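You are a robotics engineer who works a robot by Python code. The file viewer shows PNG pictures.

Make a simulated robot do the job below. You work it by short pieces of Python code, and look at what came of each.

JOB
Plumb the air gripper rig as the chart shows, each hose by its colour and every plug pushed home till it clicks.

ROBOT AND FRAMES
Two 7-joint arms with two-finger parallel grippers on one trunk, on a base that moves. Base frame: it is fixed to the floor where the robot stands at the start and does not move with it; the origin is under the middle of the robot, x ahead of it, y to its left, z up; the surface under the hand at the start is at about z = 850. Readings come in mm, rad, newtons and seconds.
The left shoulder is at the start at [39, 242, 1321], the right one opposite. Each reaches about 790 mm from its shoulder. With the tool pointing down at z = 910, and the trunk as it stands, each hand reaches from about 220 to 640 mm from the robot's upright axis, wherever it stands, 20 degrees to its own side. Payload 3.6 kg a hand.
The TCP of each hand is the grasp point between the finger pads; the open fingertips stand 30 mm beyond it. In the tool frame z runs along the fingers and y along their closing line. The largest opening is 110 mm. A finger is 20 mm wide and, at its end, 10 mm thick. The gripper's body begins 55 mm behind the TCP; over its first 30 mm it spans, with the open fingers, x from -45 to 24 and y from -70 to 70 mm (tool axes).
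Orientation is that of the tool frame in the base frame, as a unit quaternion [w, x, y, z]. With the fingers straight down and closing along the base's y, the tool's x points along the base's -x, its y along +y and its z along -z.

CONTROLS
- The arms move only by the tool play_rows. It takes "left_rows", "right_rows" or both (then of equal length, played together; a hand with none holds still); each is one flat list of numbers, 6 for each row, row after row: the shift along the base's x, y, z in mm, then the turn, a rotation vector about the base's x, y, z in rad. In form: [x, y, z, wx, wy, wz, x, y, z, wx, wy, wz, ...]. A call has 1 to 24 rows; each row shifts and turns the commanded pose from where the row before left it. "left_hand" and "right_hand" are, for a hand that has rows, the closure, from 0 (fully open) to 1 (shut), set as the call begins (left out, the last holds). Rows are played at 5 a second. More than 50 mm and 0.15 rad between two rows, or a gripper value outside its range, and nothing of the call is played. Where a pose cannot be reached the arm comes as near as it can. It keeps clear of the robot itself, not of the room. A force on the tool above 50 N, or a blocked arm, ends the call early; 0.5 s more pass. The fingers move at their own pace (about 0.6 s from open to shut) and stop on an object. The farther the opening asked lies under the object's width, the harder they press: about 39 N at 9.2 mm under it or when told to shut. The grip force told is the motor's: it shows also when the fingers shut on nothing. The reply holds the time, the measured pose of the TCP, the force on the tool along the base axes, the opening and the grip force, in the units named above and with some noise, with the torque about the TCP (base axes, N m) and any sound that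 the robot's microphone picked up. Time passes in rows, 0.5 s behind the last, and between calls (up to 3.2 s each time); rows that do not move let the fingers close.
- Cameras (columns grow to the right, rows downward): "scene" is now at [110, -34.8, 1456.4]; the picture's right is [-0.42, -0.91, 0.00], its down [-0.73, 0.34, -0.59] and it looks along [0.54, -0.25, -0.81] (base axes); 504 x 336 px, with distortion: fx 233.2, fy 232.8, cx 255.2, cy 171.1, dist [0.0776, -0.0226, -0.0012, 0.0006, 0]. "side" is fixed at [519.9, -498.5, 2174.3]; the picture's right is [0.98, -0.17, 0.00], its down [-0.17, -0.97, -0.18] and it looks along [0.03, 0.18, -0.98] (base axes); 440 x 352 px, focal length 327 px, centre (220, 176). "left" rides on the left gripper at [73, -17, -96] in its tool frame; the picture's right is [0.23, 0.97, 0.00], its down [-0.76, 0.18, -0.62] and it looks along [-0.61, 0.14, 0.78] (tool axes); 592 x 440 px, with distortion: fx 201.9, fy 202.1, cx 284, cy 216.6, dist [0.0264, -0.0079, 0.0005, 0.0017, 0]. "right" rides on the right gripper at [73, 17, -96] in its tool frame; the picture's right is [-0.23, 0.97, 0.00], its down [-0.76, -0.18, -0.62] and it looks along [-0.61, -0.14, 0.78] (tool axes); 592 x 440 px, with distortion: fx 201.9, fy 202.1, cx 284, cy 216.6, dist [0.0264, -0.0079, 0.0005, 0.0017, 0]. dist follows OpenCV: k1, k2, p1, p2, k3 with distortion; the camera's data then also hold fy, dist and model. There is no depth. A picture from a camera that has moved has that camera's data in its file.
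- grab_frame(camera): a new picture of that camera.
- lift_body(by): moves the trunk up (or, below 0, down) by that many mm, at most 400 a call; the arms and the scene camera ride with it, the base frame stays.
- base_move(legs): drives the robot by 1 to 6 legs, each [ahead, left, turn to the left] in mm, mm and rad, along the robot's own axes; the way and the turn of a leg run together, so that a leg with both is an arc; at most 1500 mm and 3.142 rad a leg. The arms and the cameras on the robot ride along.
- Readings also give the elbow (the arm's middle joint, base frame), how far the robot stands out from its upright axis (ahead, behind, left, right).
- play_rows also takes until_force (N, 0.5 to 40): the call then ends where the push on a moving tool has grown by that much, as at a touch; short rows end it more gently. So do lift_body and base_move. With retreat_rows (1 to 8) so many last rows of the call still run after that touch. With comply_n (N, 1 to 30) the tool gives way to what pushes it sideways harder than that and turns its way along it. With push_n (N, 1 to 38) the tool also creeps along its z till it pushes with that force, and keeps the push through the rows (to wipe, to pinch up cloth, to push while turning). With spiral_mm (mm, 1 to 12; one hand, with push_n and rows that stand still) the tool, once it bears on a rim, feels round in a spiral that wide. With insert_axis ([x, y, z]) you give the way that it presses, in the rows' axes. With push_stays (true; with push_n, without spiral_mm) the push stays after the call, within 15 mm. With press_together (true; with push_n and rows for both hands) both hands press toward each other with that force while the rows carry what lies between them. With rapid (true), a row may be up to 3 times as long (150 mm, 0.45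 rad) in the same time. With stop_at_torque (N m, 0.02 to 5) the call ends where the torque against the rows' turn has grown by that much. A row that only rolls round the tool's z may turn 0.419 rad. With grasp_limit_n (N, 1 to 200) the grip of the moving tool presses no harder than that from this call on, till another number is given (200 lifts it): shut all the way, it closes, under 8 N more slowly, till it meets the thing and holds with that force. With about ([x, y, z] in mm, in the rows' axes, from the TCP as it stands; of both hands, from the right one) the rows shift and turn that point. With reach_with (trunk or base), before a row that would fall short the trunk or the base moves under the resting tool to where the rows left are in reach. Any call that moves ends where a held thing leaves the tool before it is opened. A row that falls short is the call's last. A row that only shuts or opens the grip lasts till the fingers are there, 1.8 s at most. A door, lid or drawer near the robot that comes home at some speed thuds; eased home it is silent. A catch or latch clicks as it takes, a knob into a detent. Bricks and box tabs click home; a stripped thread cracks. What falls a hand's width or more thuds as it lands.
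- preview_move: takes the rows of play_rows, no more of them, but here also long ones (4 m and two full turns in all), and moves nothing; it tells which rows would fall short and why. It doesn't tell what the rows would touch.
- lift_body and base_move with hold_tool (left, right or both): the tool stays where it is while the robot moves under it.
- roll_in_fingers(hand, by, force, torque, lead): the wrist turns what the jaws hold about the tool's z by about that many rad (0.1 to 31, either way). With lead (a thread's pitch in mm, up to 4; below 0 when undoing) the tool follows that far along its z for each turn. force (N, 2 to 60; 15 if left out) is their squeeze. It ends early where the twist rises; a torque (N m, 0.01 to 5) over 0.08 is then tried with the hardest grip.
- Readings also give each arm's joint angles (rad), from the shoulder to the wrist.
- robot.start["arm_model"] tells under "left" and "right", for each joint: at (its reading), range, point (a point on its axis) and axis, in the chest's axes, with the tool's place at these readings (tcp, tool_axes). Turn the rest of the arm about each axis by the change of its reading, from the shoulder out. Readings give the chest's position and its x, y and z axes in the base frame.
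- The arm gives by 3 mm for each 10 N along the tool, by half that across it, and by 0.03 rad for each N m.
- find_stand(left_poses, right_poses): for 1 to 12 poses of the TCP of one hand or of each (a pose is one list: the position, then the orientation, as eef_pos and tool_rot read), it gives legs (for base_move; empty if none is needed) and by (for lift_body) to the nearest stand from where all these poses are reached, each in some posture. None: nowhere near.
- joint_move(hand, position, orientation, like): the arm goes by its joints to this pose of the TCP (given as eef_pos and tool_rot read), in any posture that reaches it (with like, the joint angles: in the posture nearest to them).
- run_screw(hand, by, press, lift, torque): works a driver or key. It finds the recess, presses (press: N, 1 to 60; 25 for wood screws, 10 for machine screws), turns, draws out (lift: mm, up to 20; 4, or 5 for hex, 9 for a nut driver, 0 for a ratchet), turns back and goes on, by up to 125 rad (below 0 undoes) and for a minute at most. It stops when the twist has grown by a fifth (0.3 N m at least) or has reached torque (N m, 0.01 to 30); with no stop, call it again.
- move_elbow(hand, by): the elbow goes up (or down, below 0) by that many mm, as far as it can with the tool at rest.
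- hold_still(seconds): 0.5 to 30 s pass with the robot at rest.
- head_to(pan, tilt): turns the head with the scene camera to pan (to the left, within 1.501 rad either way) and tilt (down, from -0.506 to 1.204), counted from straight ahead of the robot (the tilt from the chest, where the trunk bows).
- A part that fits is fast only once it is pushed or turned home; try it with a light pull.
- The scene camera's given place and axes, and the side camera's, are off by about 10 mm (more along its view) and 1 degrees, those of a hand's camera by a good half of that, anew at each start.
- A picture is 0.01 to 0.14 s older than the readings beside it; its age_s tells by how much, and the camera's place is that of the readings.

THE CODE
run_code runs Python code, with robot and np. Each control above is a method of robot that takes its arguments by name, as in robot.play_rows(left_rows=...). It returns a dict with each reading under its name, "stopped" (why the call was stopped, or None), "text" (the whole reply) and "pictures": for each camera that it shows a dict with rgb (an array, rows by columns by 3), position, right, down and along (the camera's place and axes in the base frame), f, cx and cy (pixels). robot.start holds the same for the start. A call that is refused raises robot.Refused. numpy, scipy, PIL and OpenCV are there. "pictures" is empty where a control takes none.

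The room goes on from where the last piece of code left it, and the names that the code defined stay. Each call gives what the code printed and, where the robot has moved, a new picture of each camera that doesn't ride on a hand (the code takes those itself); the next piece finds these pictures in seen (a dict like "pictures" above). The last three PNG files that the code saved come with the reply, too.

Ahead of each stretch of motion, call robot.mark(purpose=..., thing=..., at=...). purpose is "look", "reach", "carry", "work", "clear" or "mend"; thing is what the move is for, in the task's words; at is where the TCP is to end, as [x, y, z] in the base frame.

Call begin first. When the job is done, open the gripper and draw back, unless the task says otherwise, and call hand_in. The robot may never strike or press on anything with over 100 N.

Request:
begin()

```text
The code runs in /workdir/runs/start0.
time_s: 0.0
left_eef_pos: [348.0, 0.8, 1247.5]
left_tool_rot: [0.0, 0.0, 1.0, 0.0]
left_ft_force: [-0.2, 0.1, 0.1]
left_torque: [-0.01, 0.01, -0.02]
left_grip_width: 110.0
left_finger_force: 0.0
left_joint angles: [2.154, 0.234, -1.749, 1.848, 2.566, -1.676, 2.033]
left_elbow: [309.7, 287.5, 1476.1]
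right_eef_pos: [319.6, -351.2, 1319.8]
right_tool_rot: [0.0, -0.001, 1.0, 0.0]
right_ft_force: [0.8, -0.5, 0.2]
right_torque: [-0.02, -0.03, -0.01]
right_grip_width: 109.8
right_finger_force: 0.0
right_joint angles: [0.126, 2.37, 0.131, 2.08, 2.861, -1.627, 0.93]
right_elbow: [51.5, -455.7, 1548.4]
trunk travel left (down, up): [-436.0, 327.0]
robot x, y, heading: [1.2, 1.9, -0.004]
stands out: [406.0, 270.0, 341.0, 534.0]
chest position: [19.8, 0.8, 1321.7]
chest axes: [[0.9985, 0.0, -0.0539], [0.0, 1.0, 0.0002], [0.0539, -0.0002, 0.9985]]
head pan, tilt: [-0.433, 0.939]
at 0 s; pictures: scene, side
```

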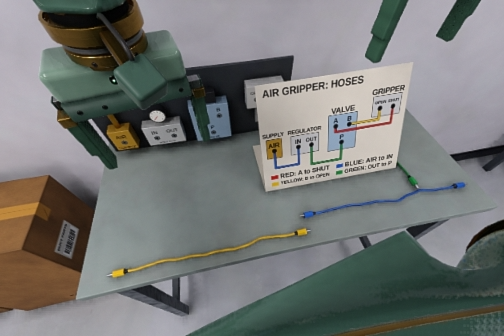

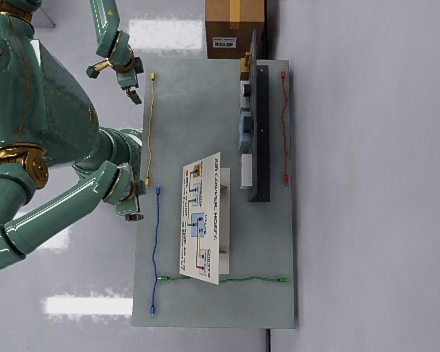

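```python
from PIL import Image
import cv2
def save(p, name, s=2, crop=None):
    im = p['rgb'] if isinstance(p, dict) else p
    if crop: im = im[crop[1]:crop[3], crop[0]:crop[2]]
    im = cv2.resize(im, None, fx=s, fy=s, interpolation=cv2.INTER_CUBIC)
    Image.fromarray(im).save(name)
print(robot.start.keys())
print(robot.start['arm_model'])
P={}
for c in ['scene','side','left','right']:
    r=robot.grab_frame(camera=c)
    P[c]=r['pictures'][c]
    print(c,{k:v for k,v in P[c].items() if k!='rgb'})
save(P['scene'],'scene.png',3)
save(P['left'],'left.png',2)
save(P['right'],'right.png',2)
save(P['side'],'side.png',3)
import os; print(os.getcwd())
```

```text
dict_keys(['stopped', 'text', 'time_s', 'left_eef_pos', 'left_tool_rot', 'left_ft_force', 'left_torque', 'left_grip_width', 'left_finger_force', 'left_joint angles', 'left_elbow', 'right_eef_pos', 'right_tool_rot', 'right_ft_force', 'right_torque', 'right_grip_width', 'right_finger_force', 'right_joint angles', 'right_elbow', 'trunk travel left (down, up)', 'robot x, y, heading', 'stands out', 'chest position', 'chest axes', 'head pan, tilt', 'pictures', 'arm_model'])
{'left': {'at': [2.15339, 0.23318, -1.74899, 1.84883, 2.56581, -1.67621, 2.03401], 'range': [[-1.15192, 2.96706], [-0.40143, 2.56563], [-2.56563, 2.56563], [0.03491, 2.51327], [-2.86234, 2.86234], [-2.86234, 2.86234], [-3.00197, 3.00197]], 'point': [[19.5, 173.9, 0.2], [19.5, 241.9, 0.2], [95.6, 263.5, 50.3], [281.3, 286.1, 166.6], [311.3, 194.2, 165.9], [321.8, 1.5, 132.9], [324.8, 1.5, 78.0]], 'axis': [[0.0, -1.0, 0.0002], [-0.5505, 0.0001, 0.8348], [-0.8123, -0.2311, -0.5356], [0.5076, 0.1723, -0.8442], [-0.0535, 0.9842, 0.1687], [-0.8009, 0.3862, 0.4576], [-0.054, -0.0001, 0.9985]], 'slides': [False, False, False, False, False, False, False], 'tcp':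 [332.1, 1.5, -56.8], 'tool_axes': [[-0.9985, -0.0007, -0.054], [-0.0008, 1.0, 0.0001], [0.054, 0.0001, -0.9985]]}, 'right': {'at': [0.12514, 2.37016, 0.13107, 2.08026, 2.8599, -1.627, 0.93026], 'range': [[-1.15192, 2.96706], [-0.40143, 2.56563], [-2.56563, 2.56563], [0.03491, 2.51327], [-2.86234, 2.86234], [-2.86234, 2.86234], [-3.00197, 3.00197]], 'point': [[19.5, -173.5, 0.3], [19.5, -241.5, 0.3], [11.1, -306.8, 66.9], [19.9, -456.3, 228.5], [113.7, -433.8, 234.9], [288.4, -351.2, 203.7], [291.4, -351.2, 148.7]], 'axis': [[0.0, -1.0, 0.0002], [-0.9921, 0.0, -0.1252], [-0.0898, -0.6971, 0.7113], [-0.2163, 0.7108, 0.6693], [0.8925, 0.4218, -0.1596], [0.7216, -0.5157, -0.4619], [0.0543, 0.0005, -0.9985]], 'slides': [False, False, False, False, False, False, False], 'tcp': [298.8, -351.1, 13.9], 'tool_axes': [[-0.9985, -0.0022, -0.0543], [-0.0023, 1.0, 0.0004], [0.0543, 0.0005, -0.9985]]}}
scene {'position': array([ 110. ,  -34.8, 1456.4]), 'right': array([-0.4201, -0.9075,  0.    ]), 'down': array([-0.7328,  0.3393, -0.5898]), 'along': array([ 0.5352, -0.2478, -0.8076]), 'f': 233.2, 'cx': 255.2, 'cy': 171.1, 'fy': 232.8, 'dist': array([ 0.0776, -0.0226, -0.0012,  0.0006,  0.    ]), 'model': 'radial', 'age_s': 0.025}
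side {'position': array([ 519.9, -498.5, 2174.3]), 'right': array([ 0.9849, -0.1733,  0.    ]), 'down': array([-0.1705, -0.9686, -0.181 ]), 'along': array([ 0.0314,  0.1782, -0.9835]), 'f': 326.8, 'cx': 220.0, 'cy': 176.0, 'age_s': 0.064}
left {'position': array([ 276.6,  -16.5, 1343.3]), 'right': array([-0.2282,  0.9736,  0.0022]), 'down': array([0.7618, 0.1772, 0.6231]), 'along': array([ 0.6063,  0.144 , -0.7821]), 'f': 201.9, 'cx': 284.0, 'cy': 216.6, 'fy': 202.1, 'dist': array([ 0.0264, -0.0079,  0.0005,  0.0017,  0.    ]), 'model': 'radial', 'age_s': 0.034}
right {'position': array([ 247.7, -334.5, 1414.3]), 'right': array([2.247e-01, 9.744e-01, 5.000e-04]), 'down': array([ 0.762 , -0.1761,  0.6231]), 'along': array([ 0.6073, -0.1396, -0.7821]), 'f': 201.9, 'cx': 284.0, 'cy': 216.6, 'fy': 202.1, 'dist': array([ 0.0264, -0.0079,  0.0005,  0.0017,  0.    ]), 'model': 'radial', 'age_s': 0.023}
/workdir/runs/start0
at 0 s; pictures: left.png, right.png, side.png
```

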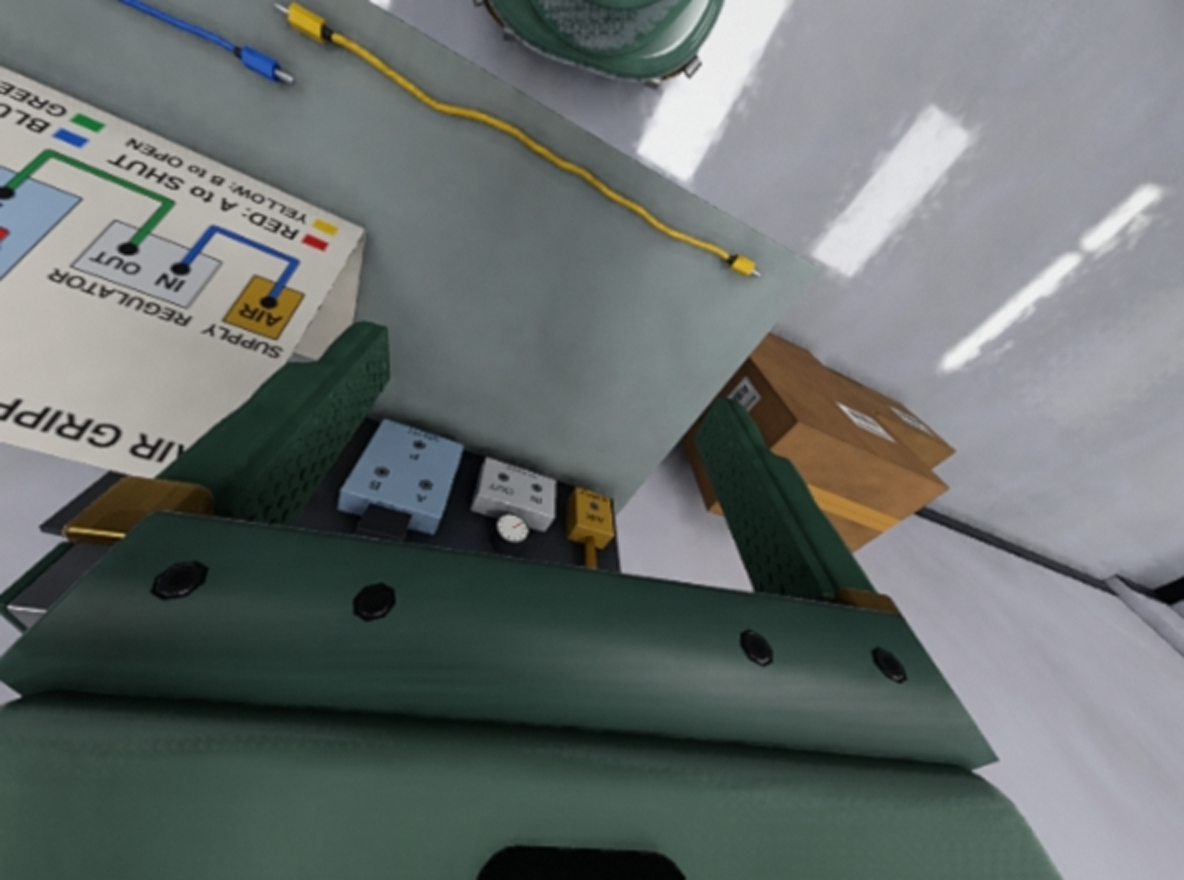

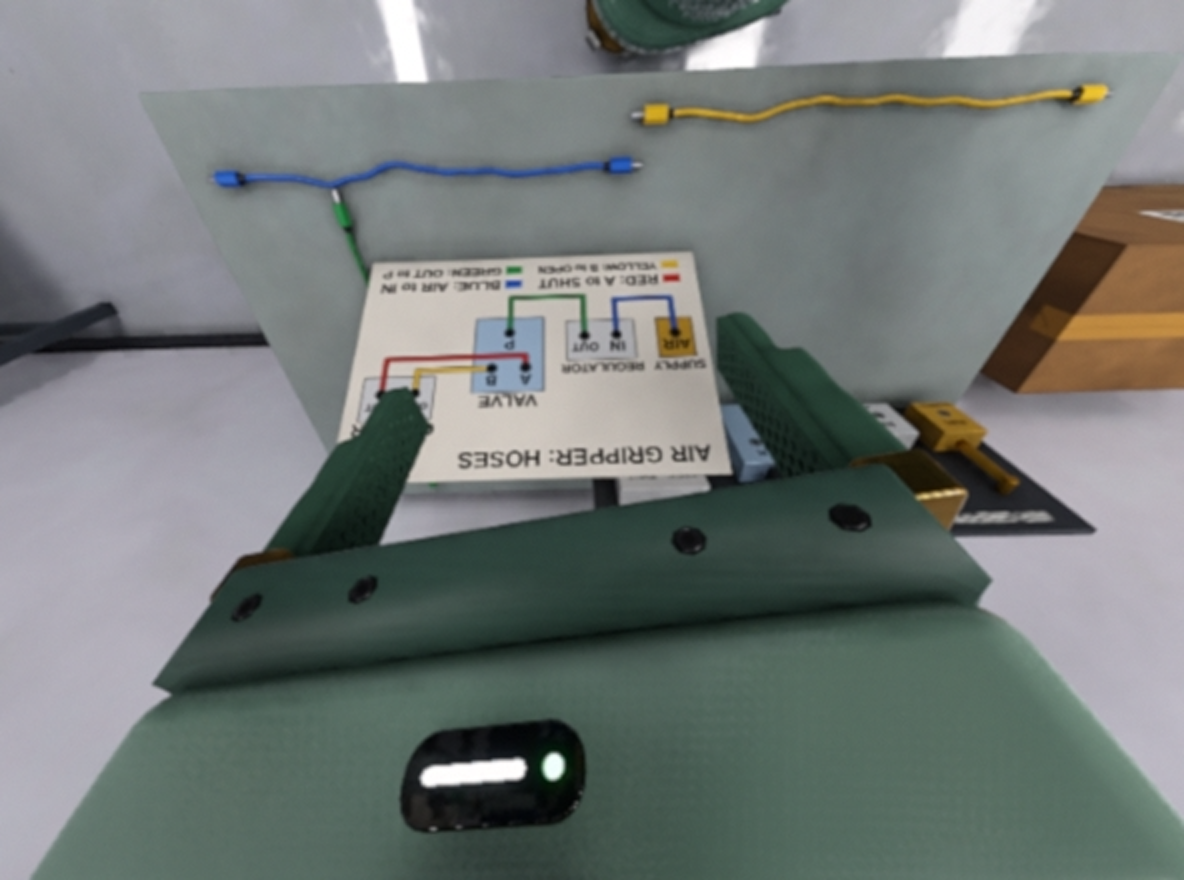

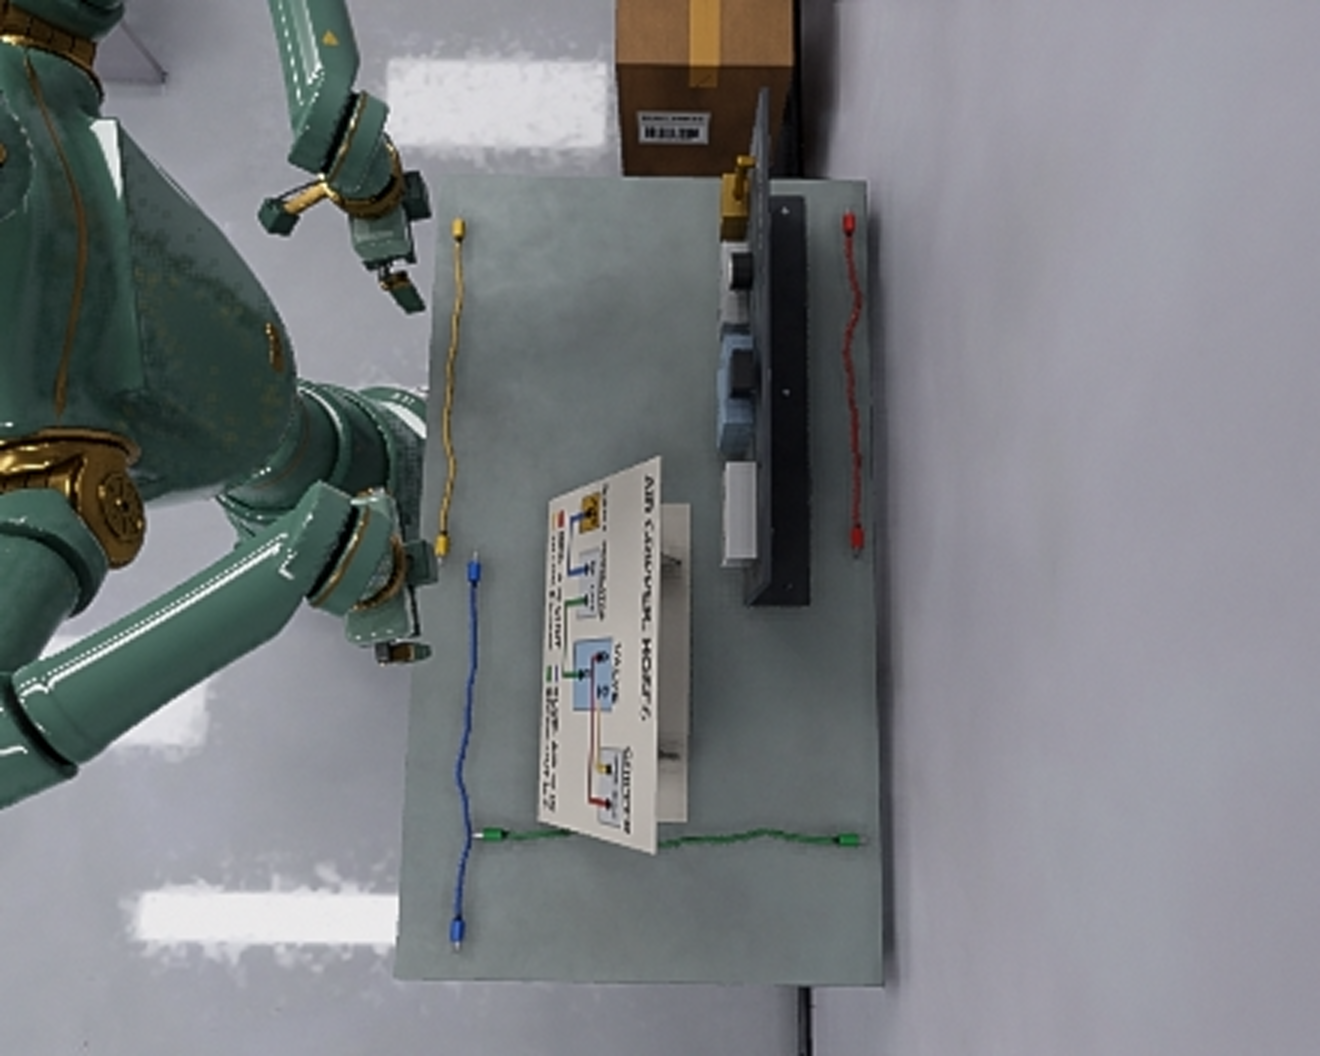

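View /workdir/runs/start0/scene.png

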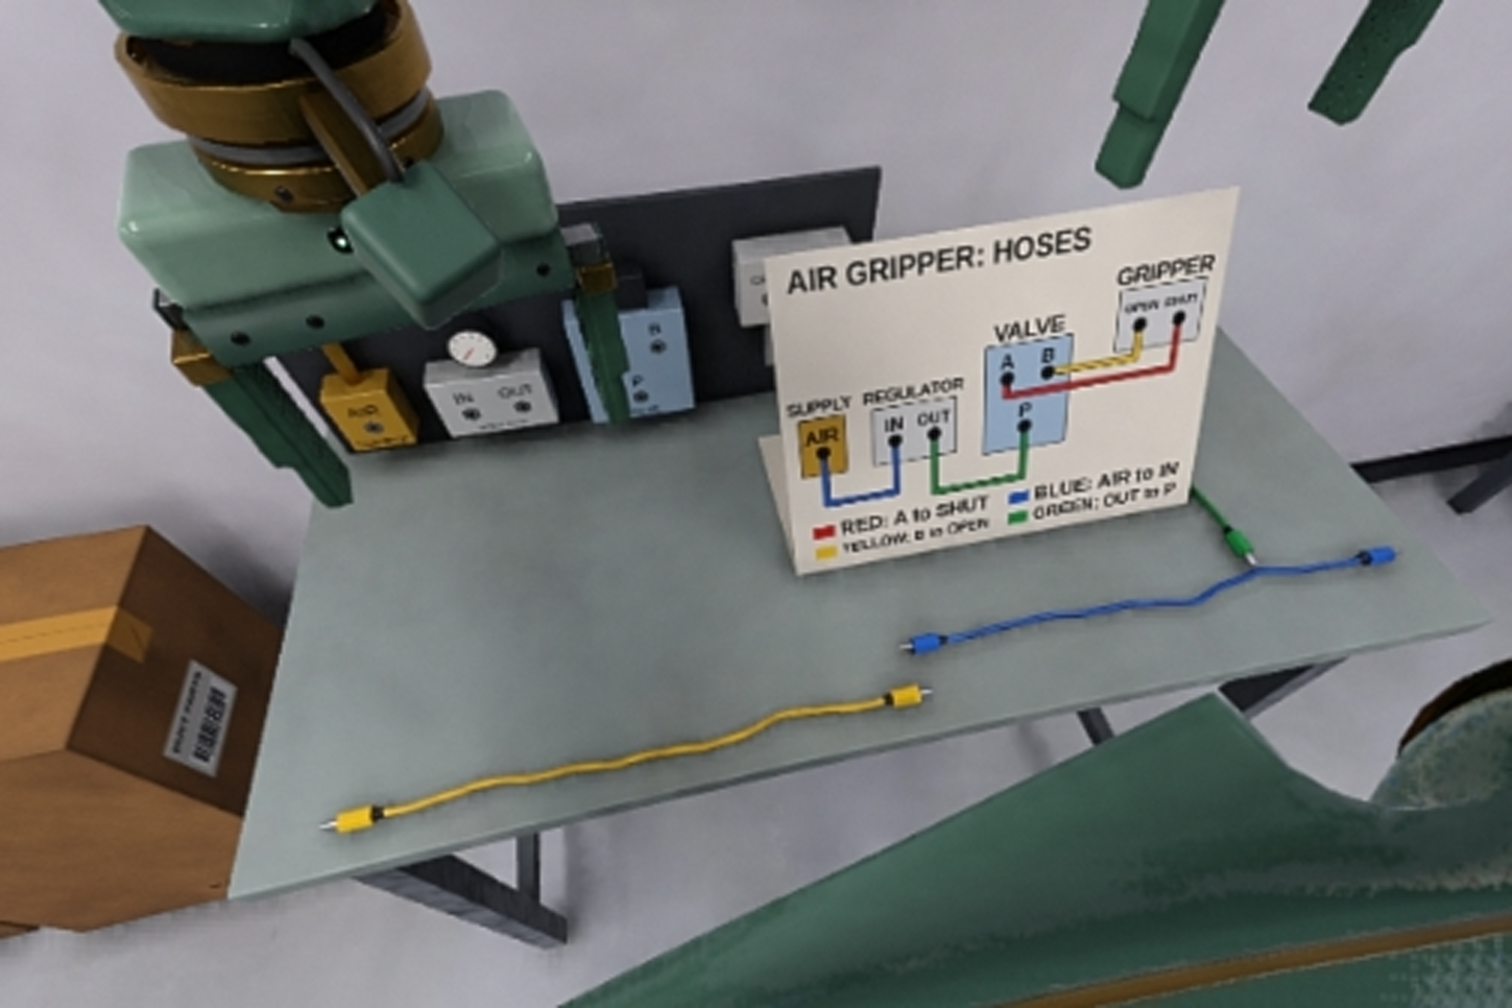

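```python
from scipy.spatial.transform import Rotation as Rot
from scipy.optimize import least_squares
np.set_printoptions(precision=2, suppress=True, linewidth=160)
def Kd(p):
    K=np.array([[p['f'],0,p['cx']],[0,p.get('fy',p['f']),p['cy']],[0,0,1.]])
    d=np.array(p.get('dist',np.zeros(5)),float)
    return K,d
def Rc(p):
    R=np.array([p['right'],p['down'],p['along']],float).T
    u,s,vt=np.linalg.svd(R); return u@vt
def ray(p,uv):
    K,d=Kd(p)
    n=cv2.undistortPointsIter(np.array([[uv]],float),K,d,None,None,(cv2.TERM_CRITERIA_COUNT|cv2.TERM_CRITERIA_EPS,50,1e-9))[0,0]
    v=Rc(p)@np.array([n[0],n[1],1.]); return np.array(p['position'],float),v/np.linalg.norm(v)
def onz(p,uv,z):
    o,v=ray(p,uv); return o+v*(z-o[2])/v[2]
def onplane(p,uv,p0,n):
    o,v=ray(p,uv); return o+v*((np.array(p0)-o)@n)/(v@n)
def proj(p,X):
    K,d=Kd(p); X=np.atleast_2d(np.array(X,float))
    Y=(X-p['position'])@Rc(p)
    return cv2.projectPoints(Y,np.zeros(3),np.zeros(3),K,d)[0][:,0,:].squeeze()
def tri(obs):
    A=np.zeros((3,3));b=np.zeros(3);rs=[]
    for p,uv in obs:
        o,v=ray(p,uv);M=np.eye(3)-np.outer(v,v);A+=M;b+=M@o;rs.append((o,M))
    X=np.linalg.solve(A,b)
    return X,np.array([np.linalg.norm(M@(X-o)) for o,M in rs])
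def grab(c,n=6):
    ps=[robot.grab_frame(camera=c) for i in range(n)]
    p=dict(ps[-1]['pictures'][c])
    p['rgb']=np.clip(np.mean([q['pictures'][c]['rgb'].astype(float) for q in ps],0)+.5,0,255).astype(np.uint8)
    p['reading']={k:v for k,v in ps[-1].items() if k not in('pictures',)}
    return p
def zoom(p,name,crop,s=8,pts=None,grid=10):
    im=p['rgb'] if isinstance(p,dict) else p
    x0,y0,x1,y1=[int(v) for v in crop]
    x0=max(x0,0);y0=max(y0,0)
    im=cv2.resize(im[y0:y1,x0:x1],None,fx=s,fy=s,interpolation=cv2.INTER_CUBIC).copy()
    f=lambda u,v:(int(round((u-x0+.5)*s-.5)),int(round((v-y0+.5)*s-.5)))
    if grid:
        for u in range((x0//grid+1)*grid,x1,grid):
            a=f(u,y0)[0]; cv2.line(im,(a,0),(a,8),(255,0,255),1); cv2.putText(im,str(u),(a-12,20),0,.4,(255,0,255),1)
        for v in range((y0//grid+1)*grid,y1,grid):
            a=f(x0,v)[1]; cv2.line(im,(0,a),(8,a),(255,0,255),1); cv2.putText(im,str(v),(10,a+4),0,.4,(255,0,255),1)
    if pts is not None:
        for q in np.atleast_2d(pts):
            cv2.drawMarker(im,f(*q),(255,0,0),cv2.MARKER_CROSS,9,1)
    if name: Image.fromarray(im).save(name)
    return im
P0={c:grab(c,8) for c in ['scene','side','left','right']}
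print(P0['left']['reading']['text'])
zoom(P0['scene'],'a.png',(90,40,300,170),7)
zoom(P0['left'],'b.png',(150,190,330,300),8)
zoom(P0['side'],'c.png',(200,15,310,215),6)
```

```text
taken
at 0 s; pictures: a.png, b.png, c.png
```

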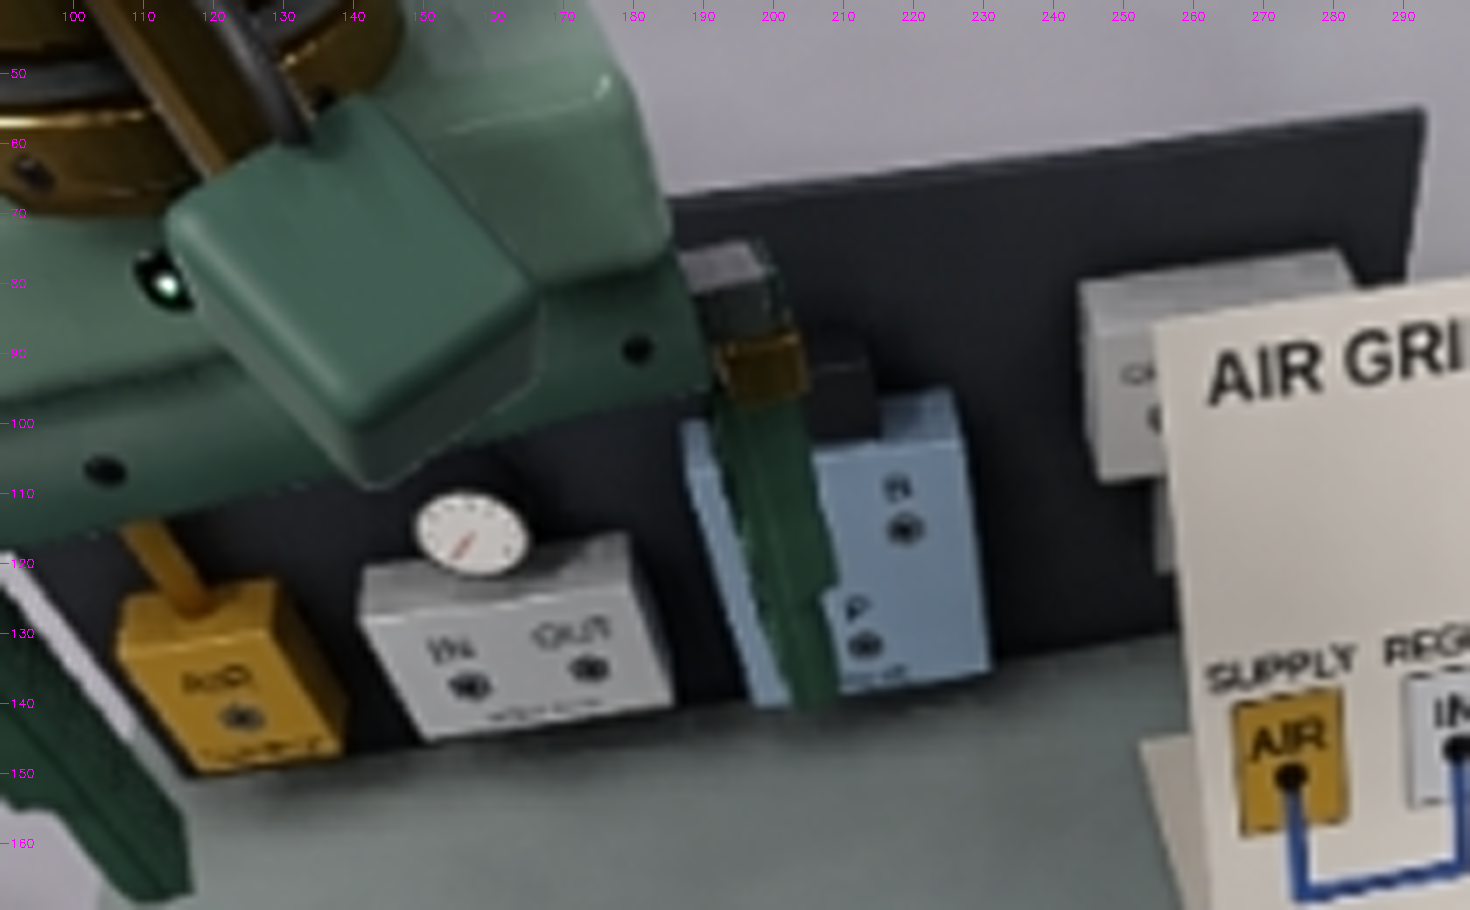

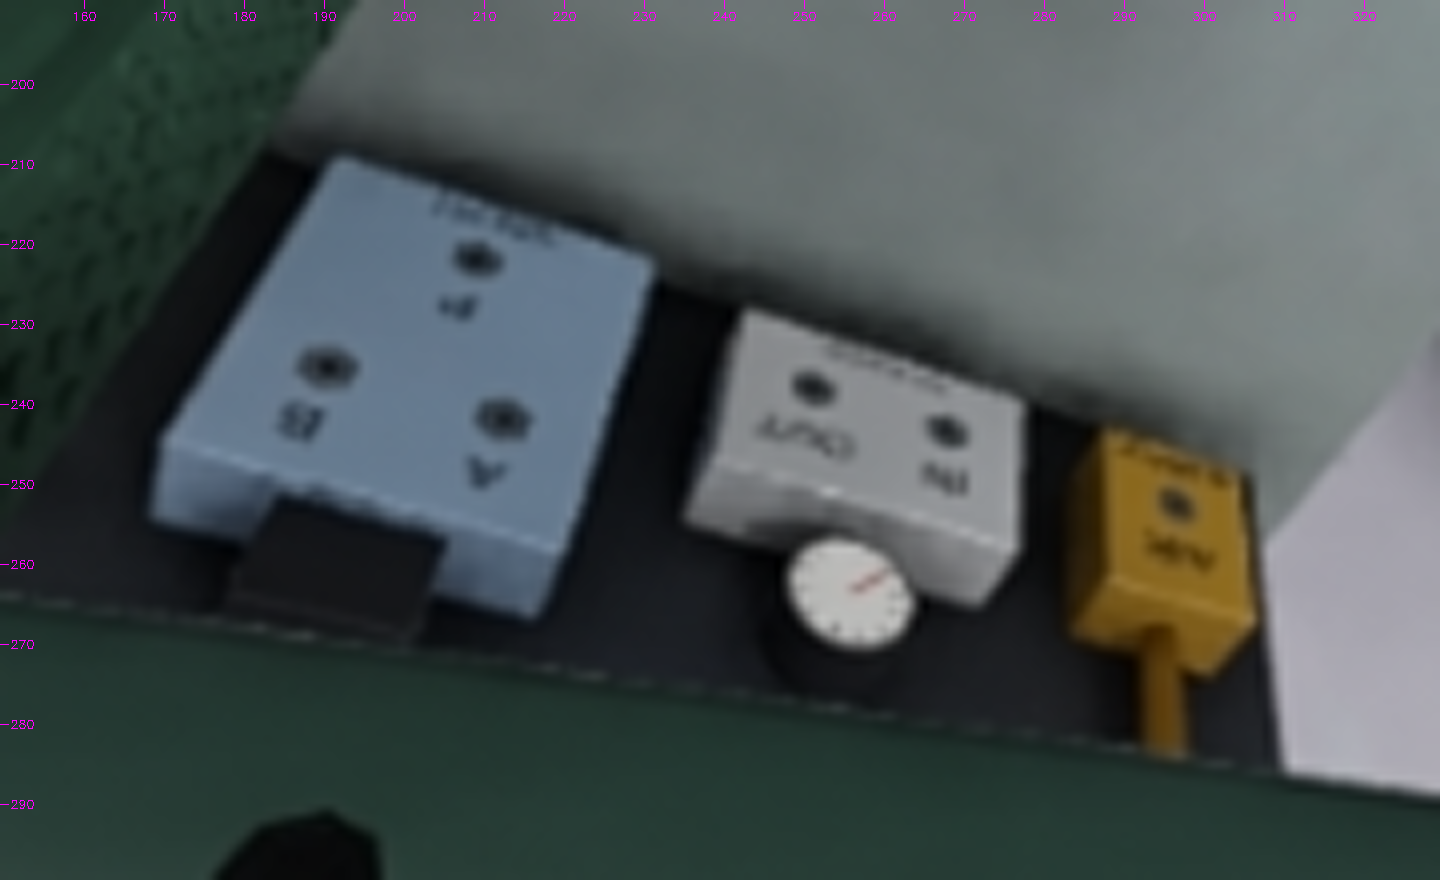

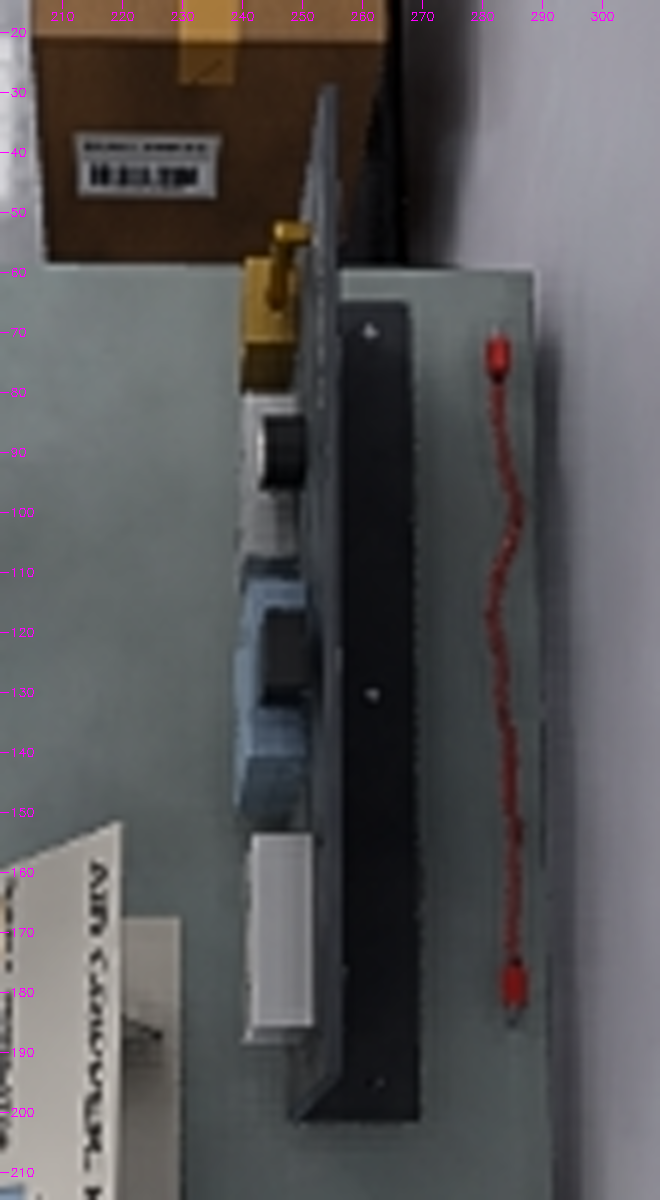

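```python
zoom(P0['scene'],'a.png',(240,50,504,250),5)
zoom(P0['right'],'b.png',(60,20,380,270),4)
zoom(P0['side'],'c.png',(120,140,310,340),6)
```

```text
at 0 s; pictures: a.png, b.png, c.png
```

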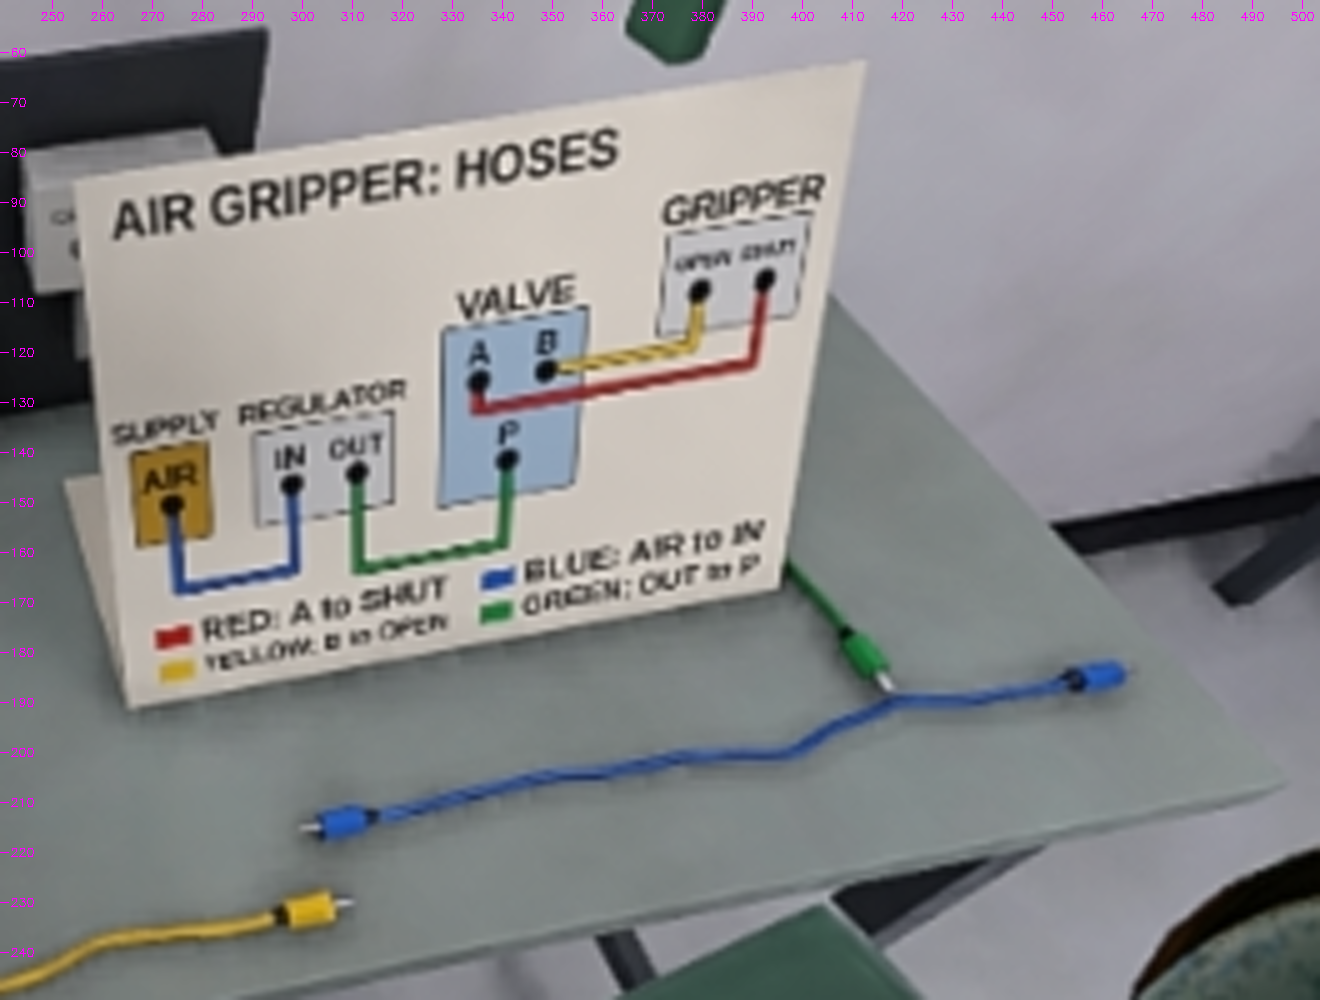

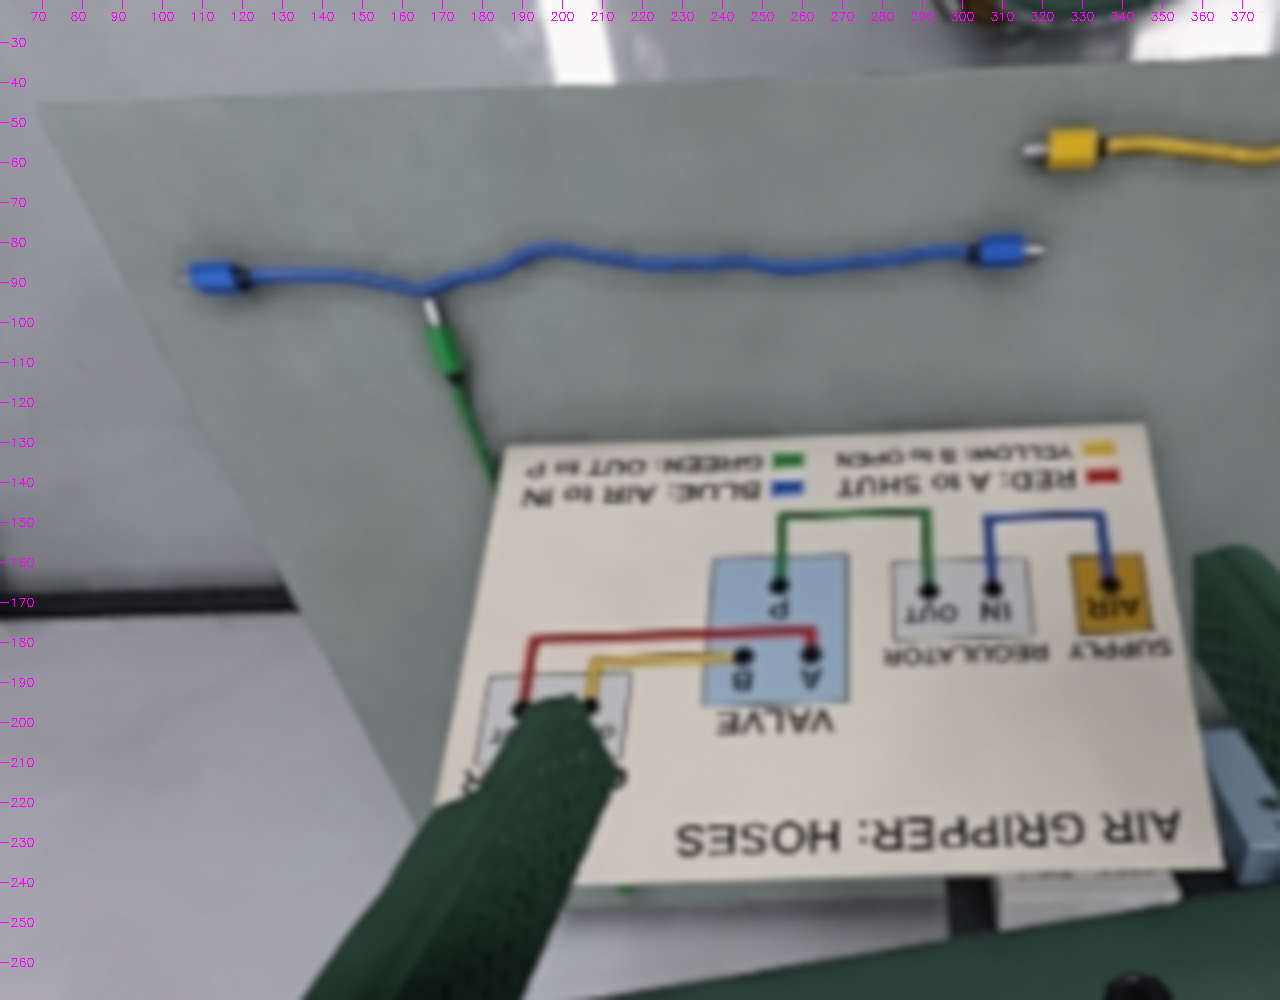

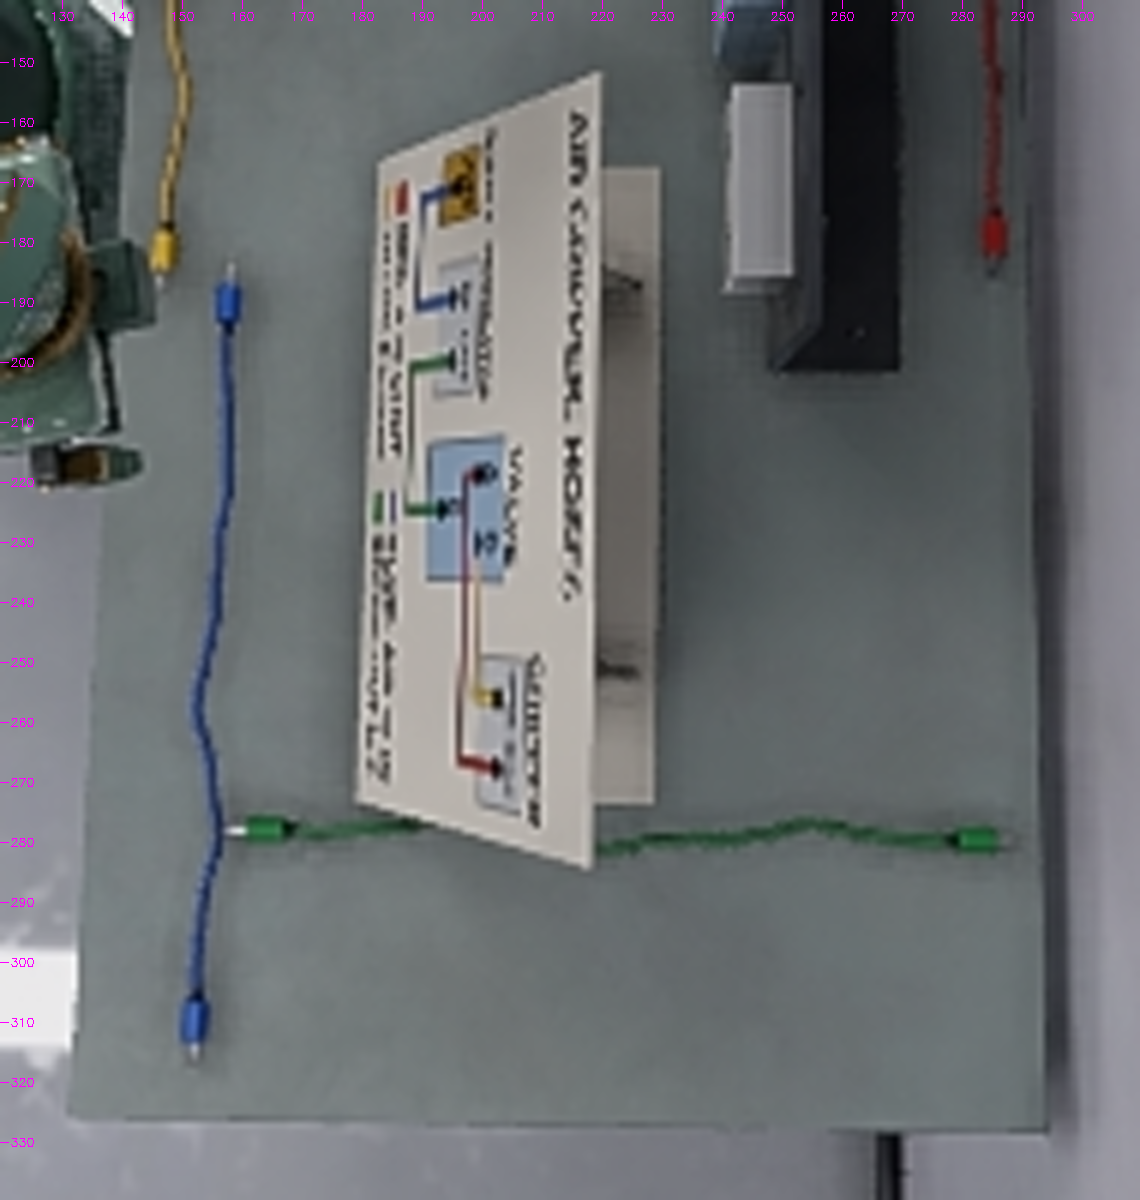

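```python
zoom(P0['scene'],'a.png',(60,180,330,310),5)
zoom(P0['right'],'b.png',(330,10,592,280),4)
zoom(P0['left'],'c.png',(0,0,430,250),3,grid=20)
```

```text
at 0 s; pictures: a.png, b.png, c.png
```

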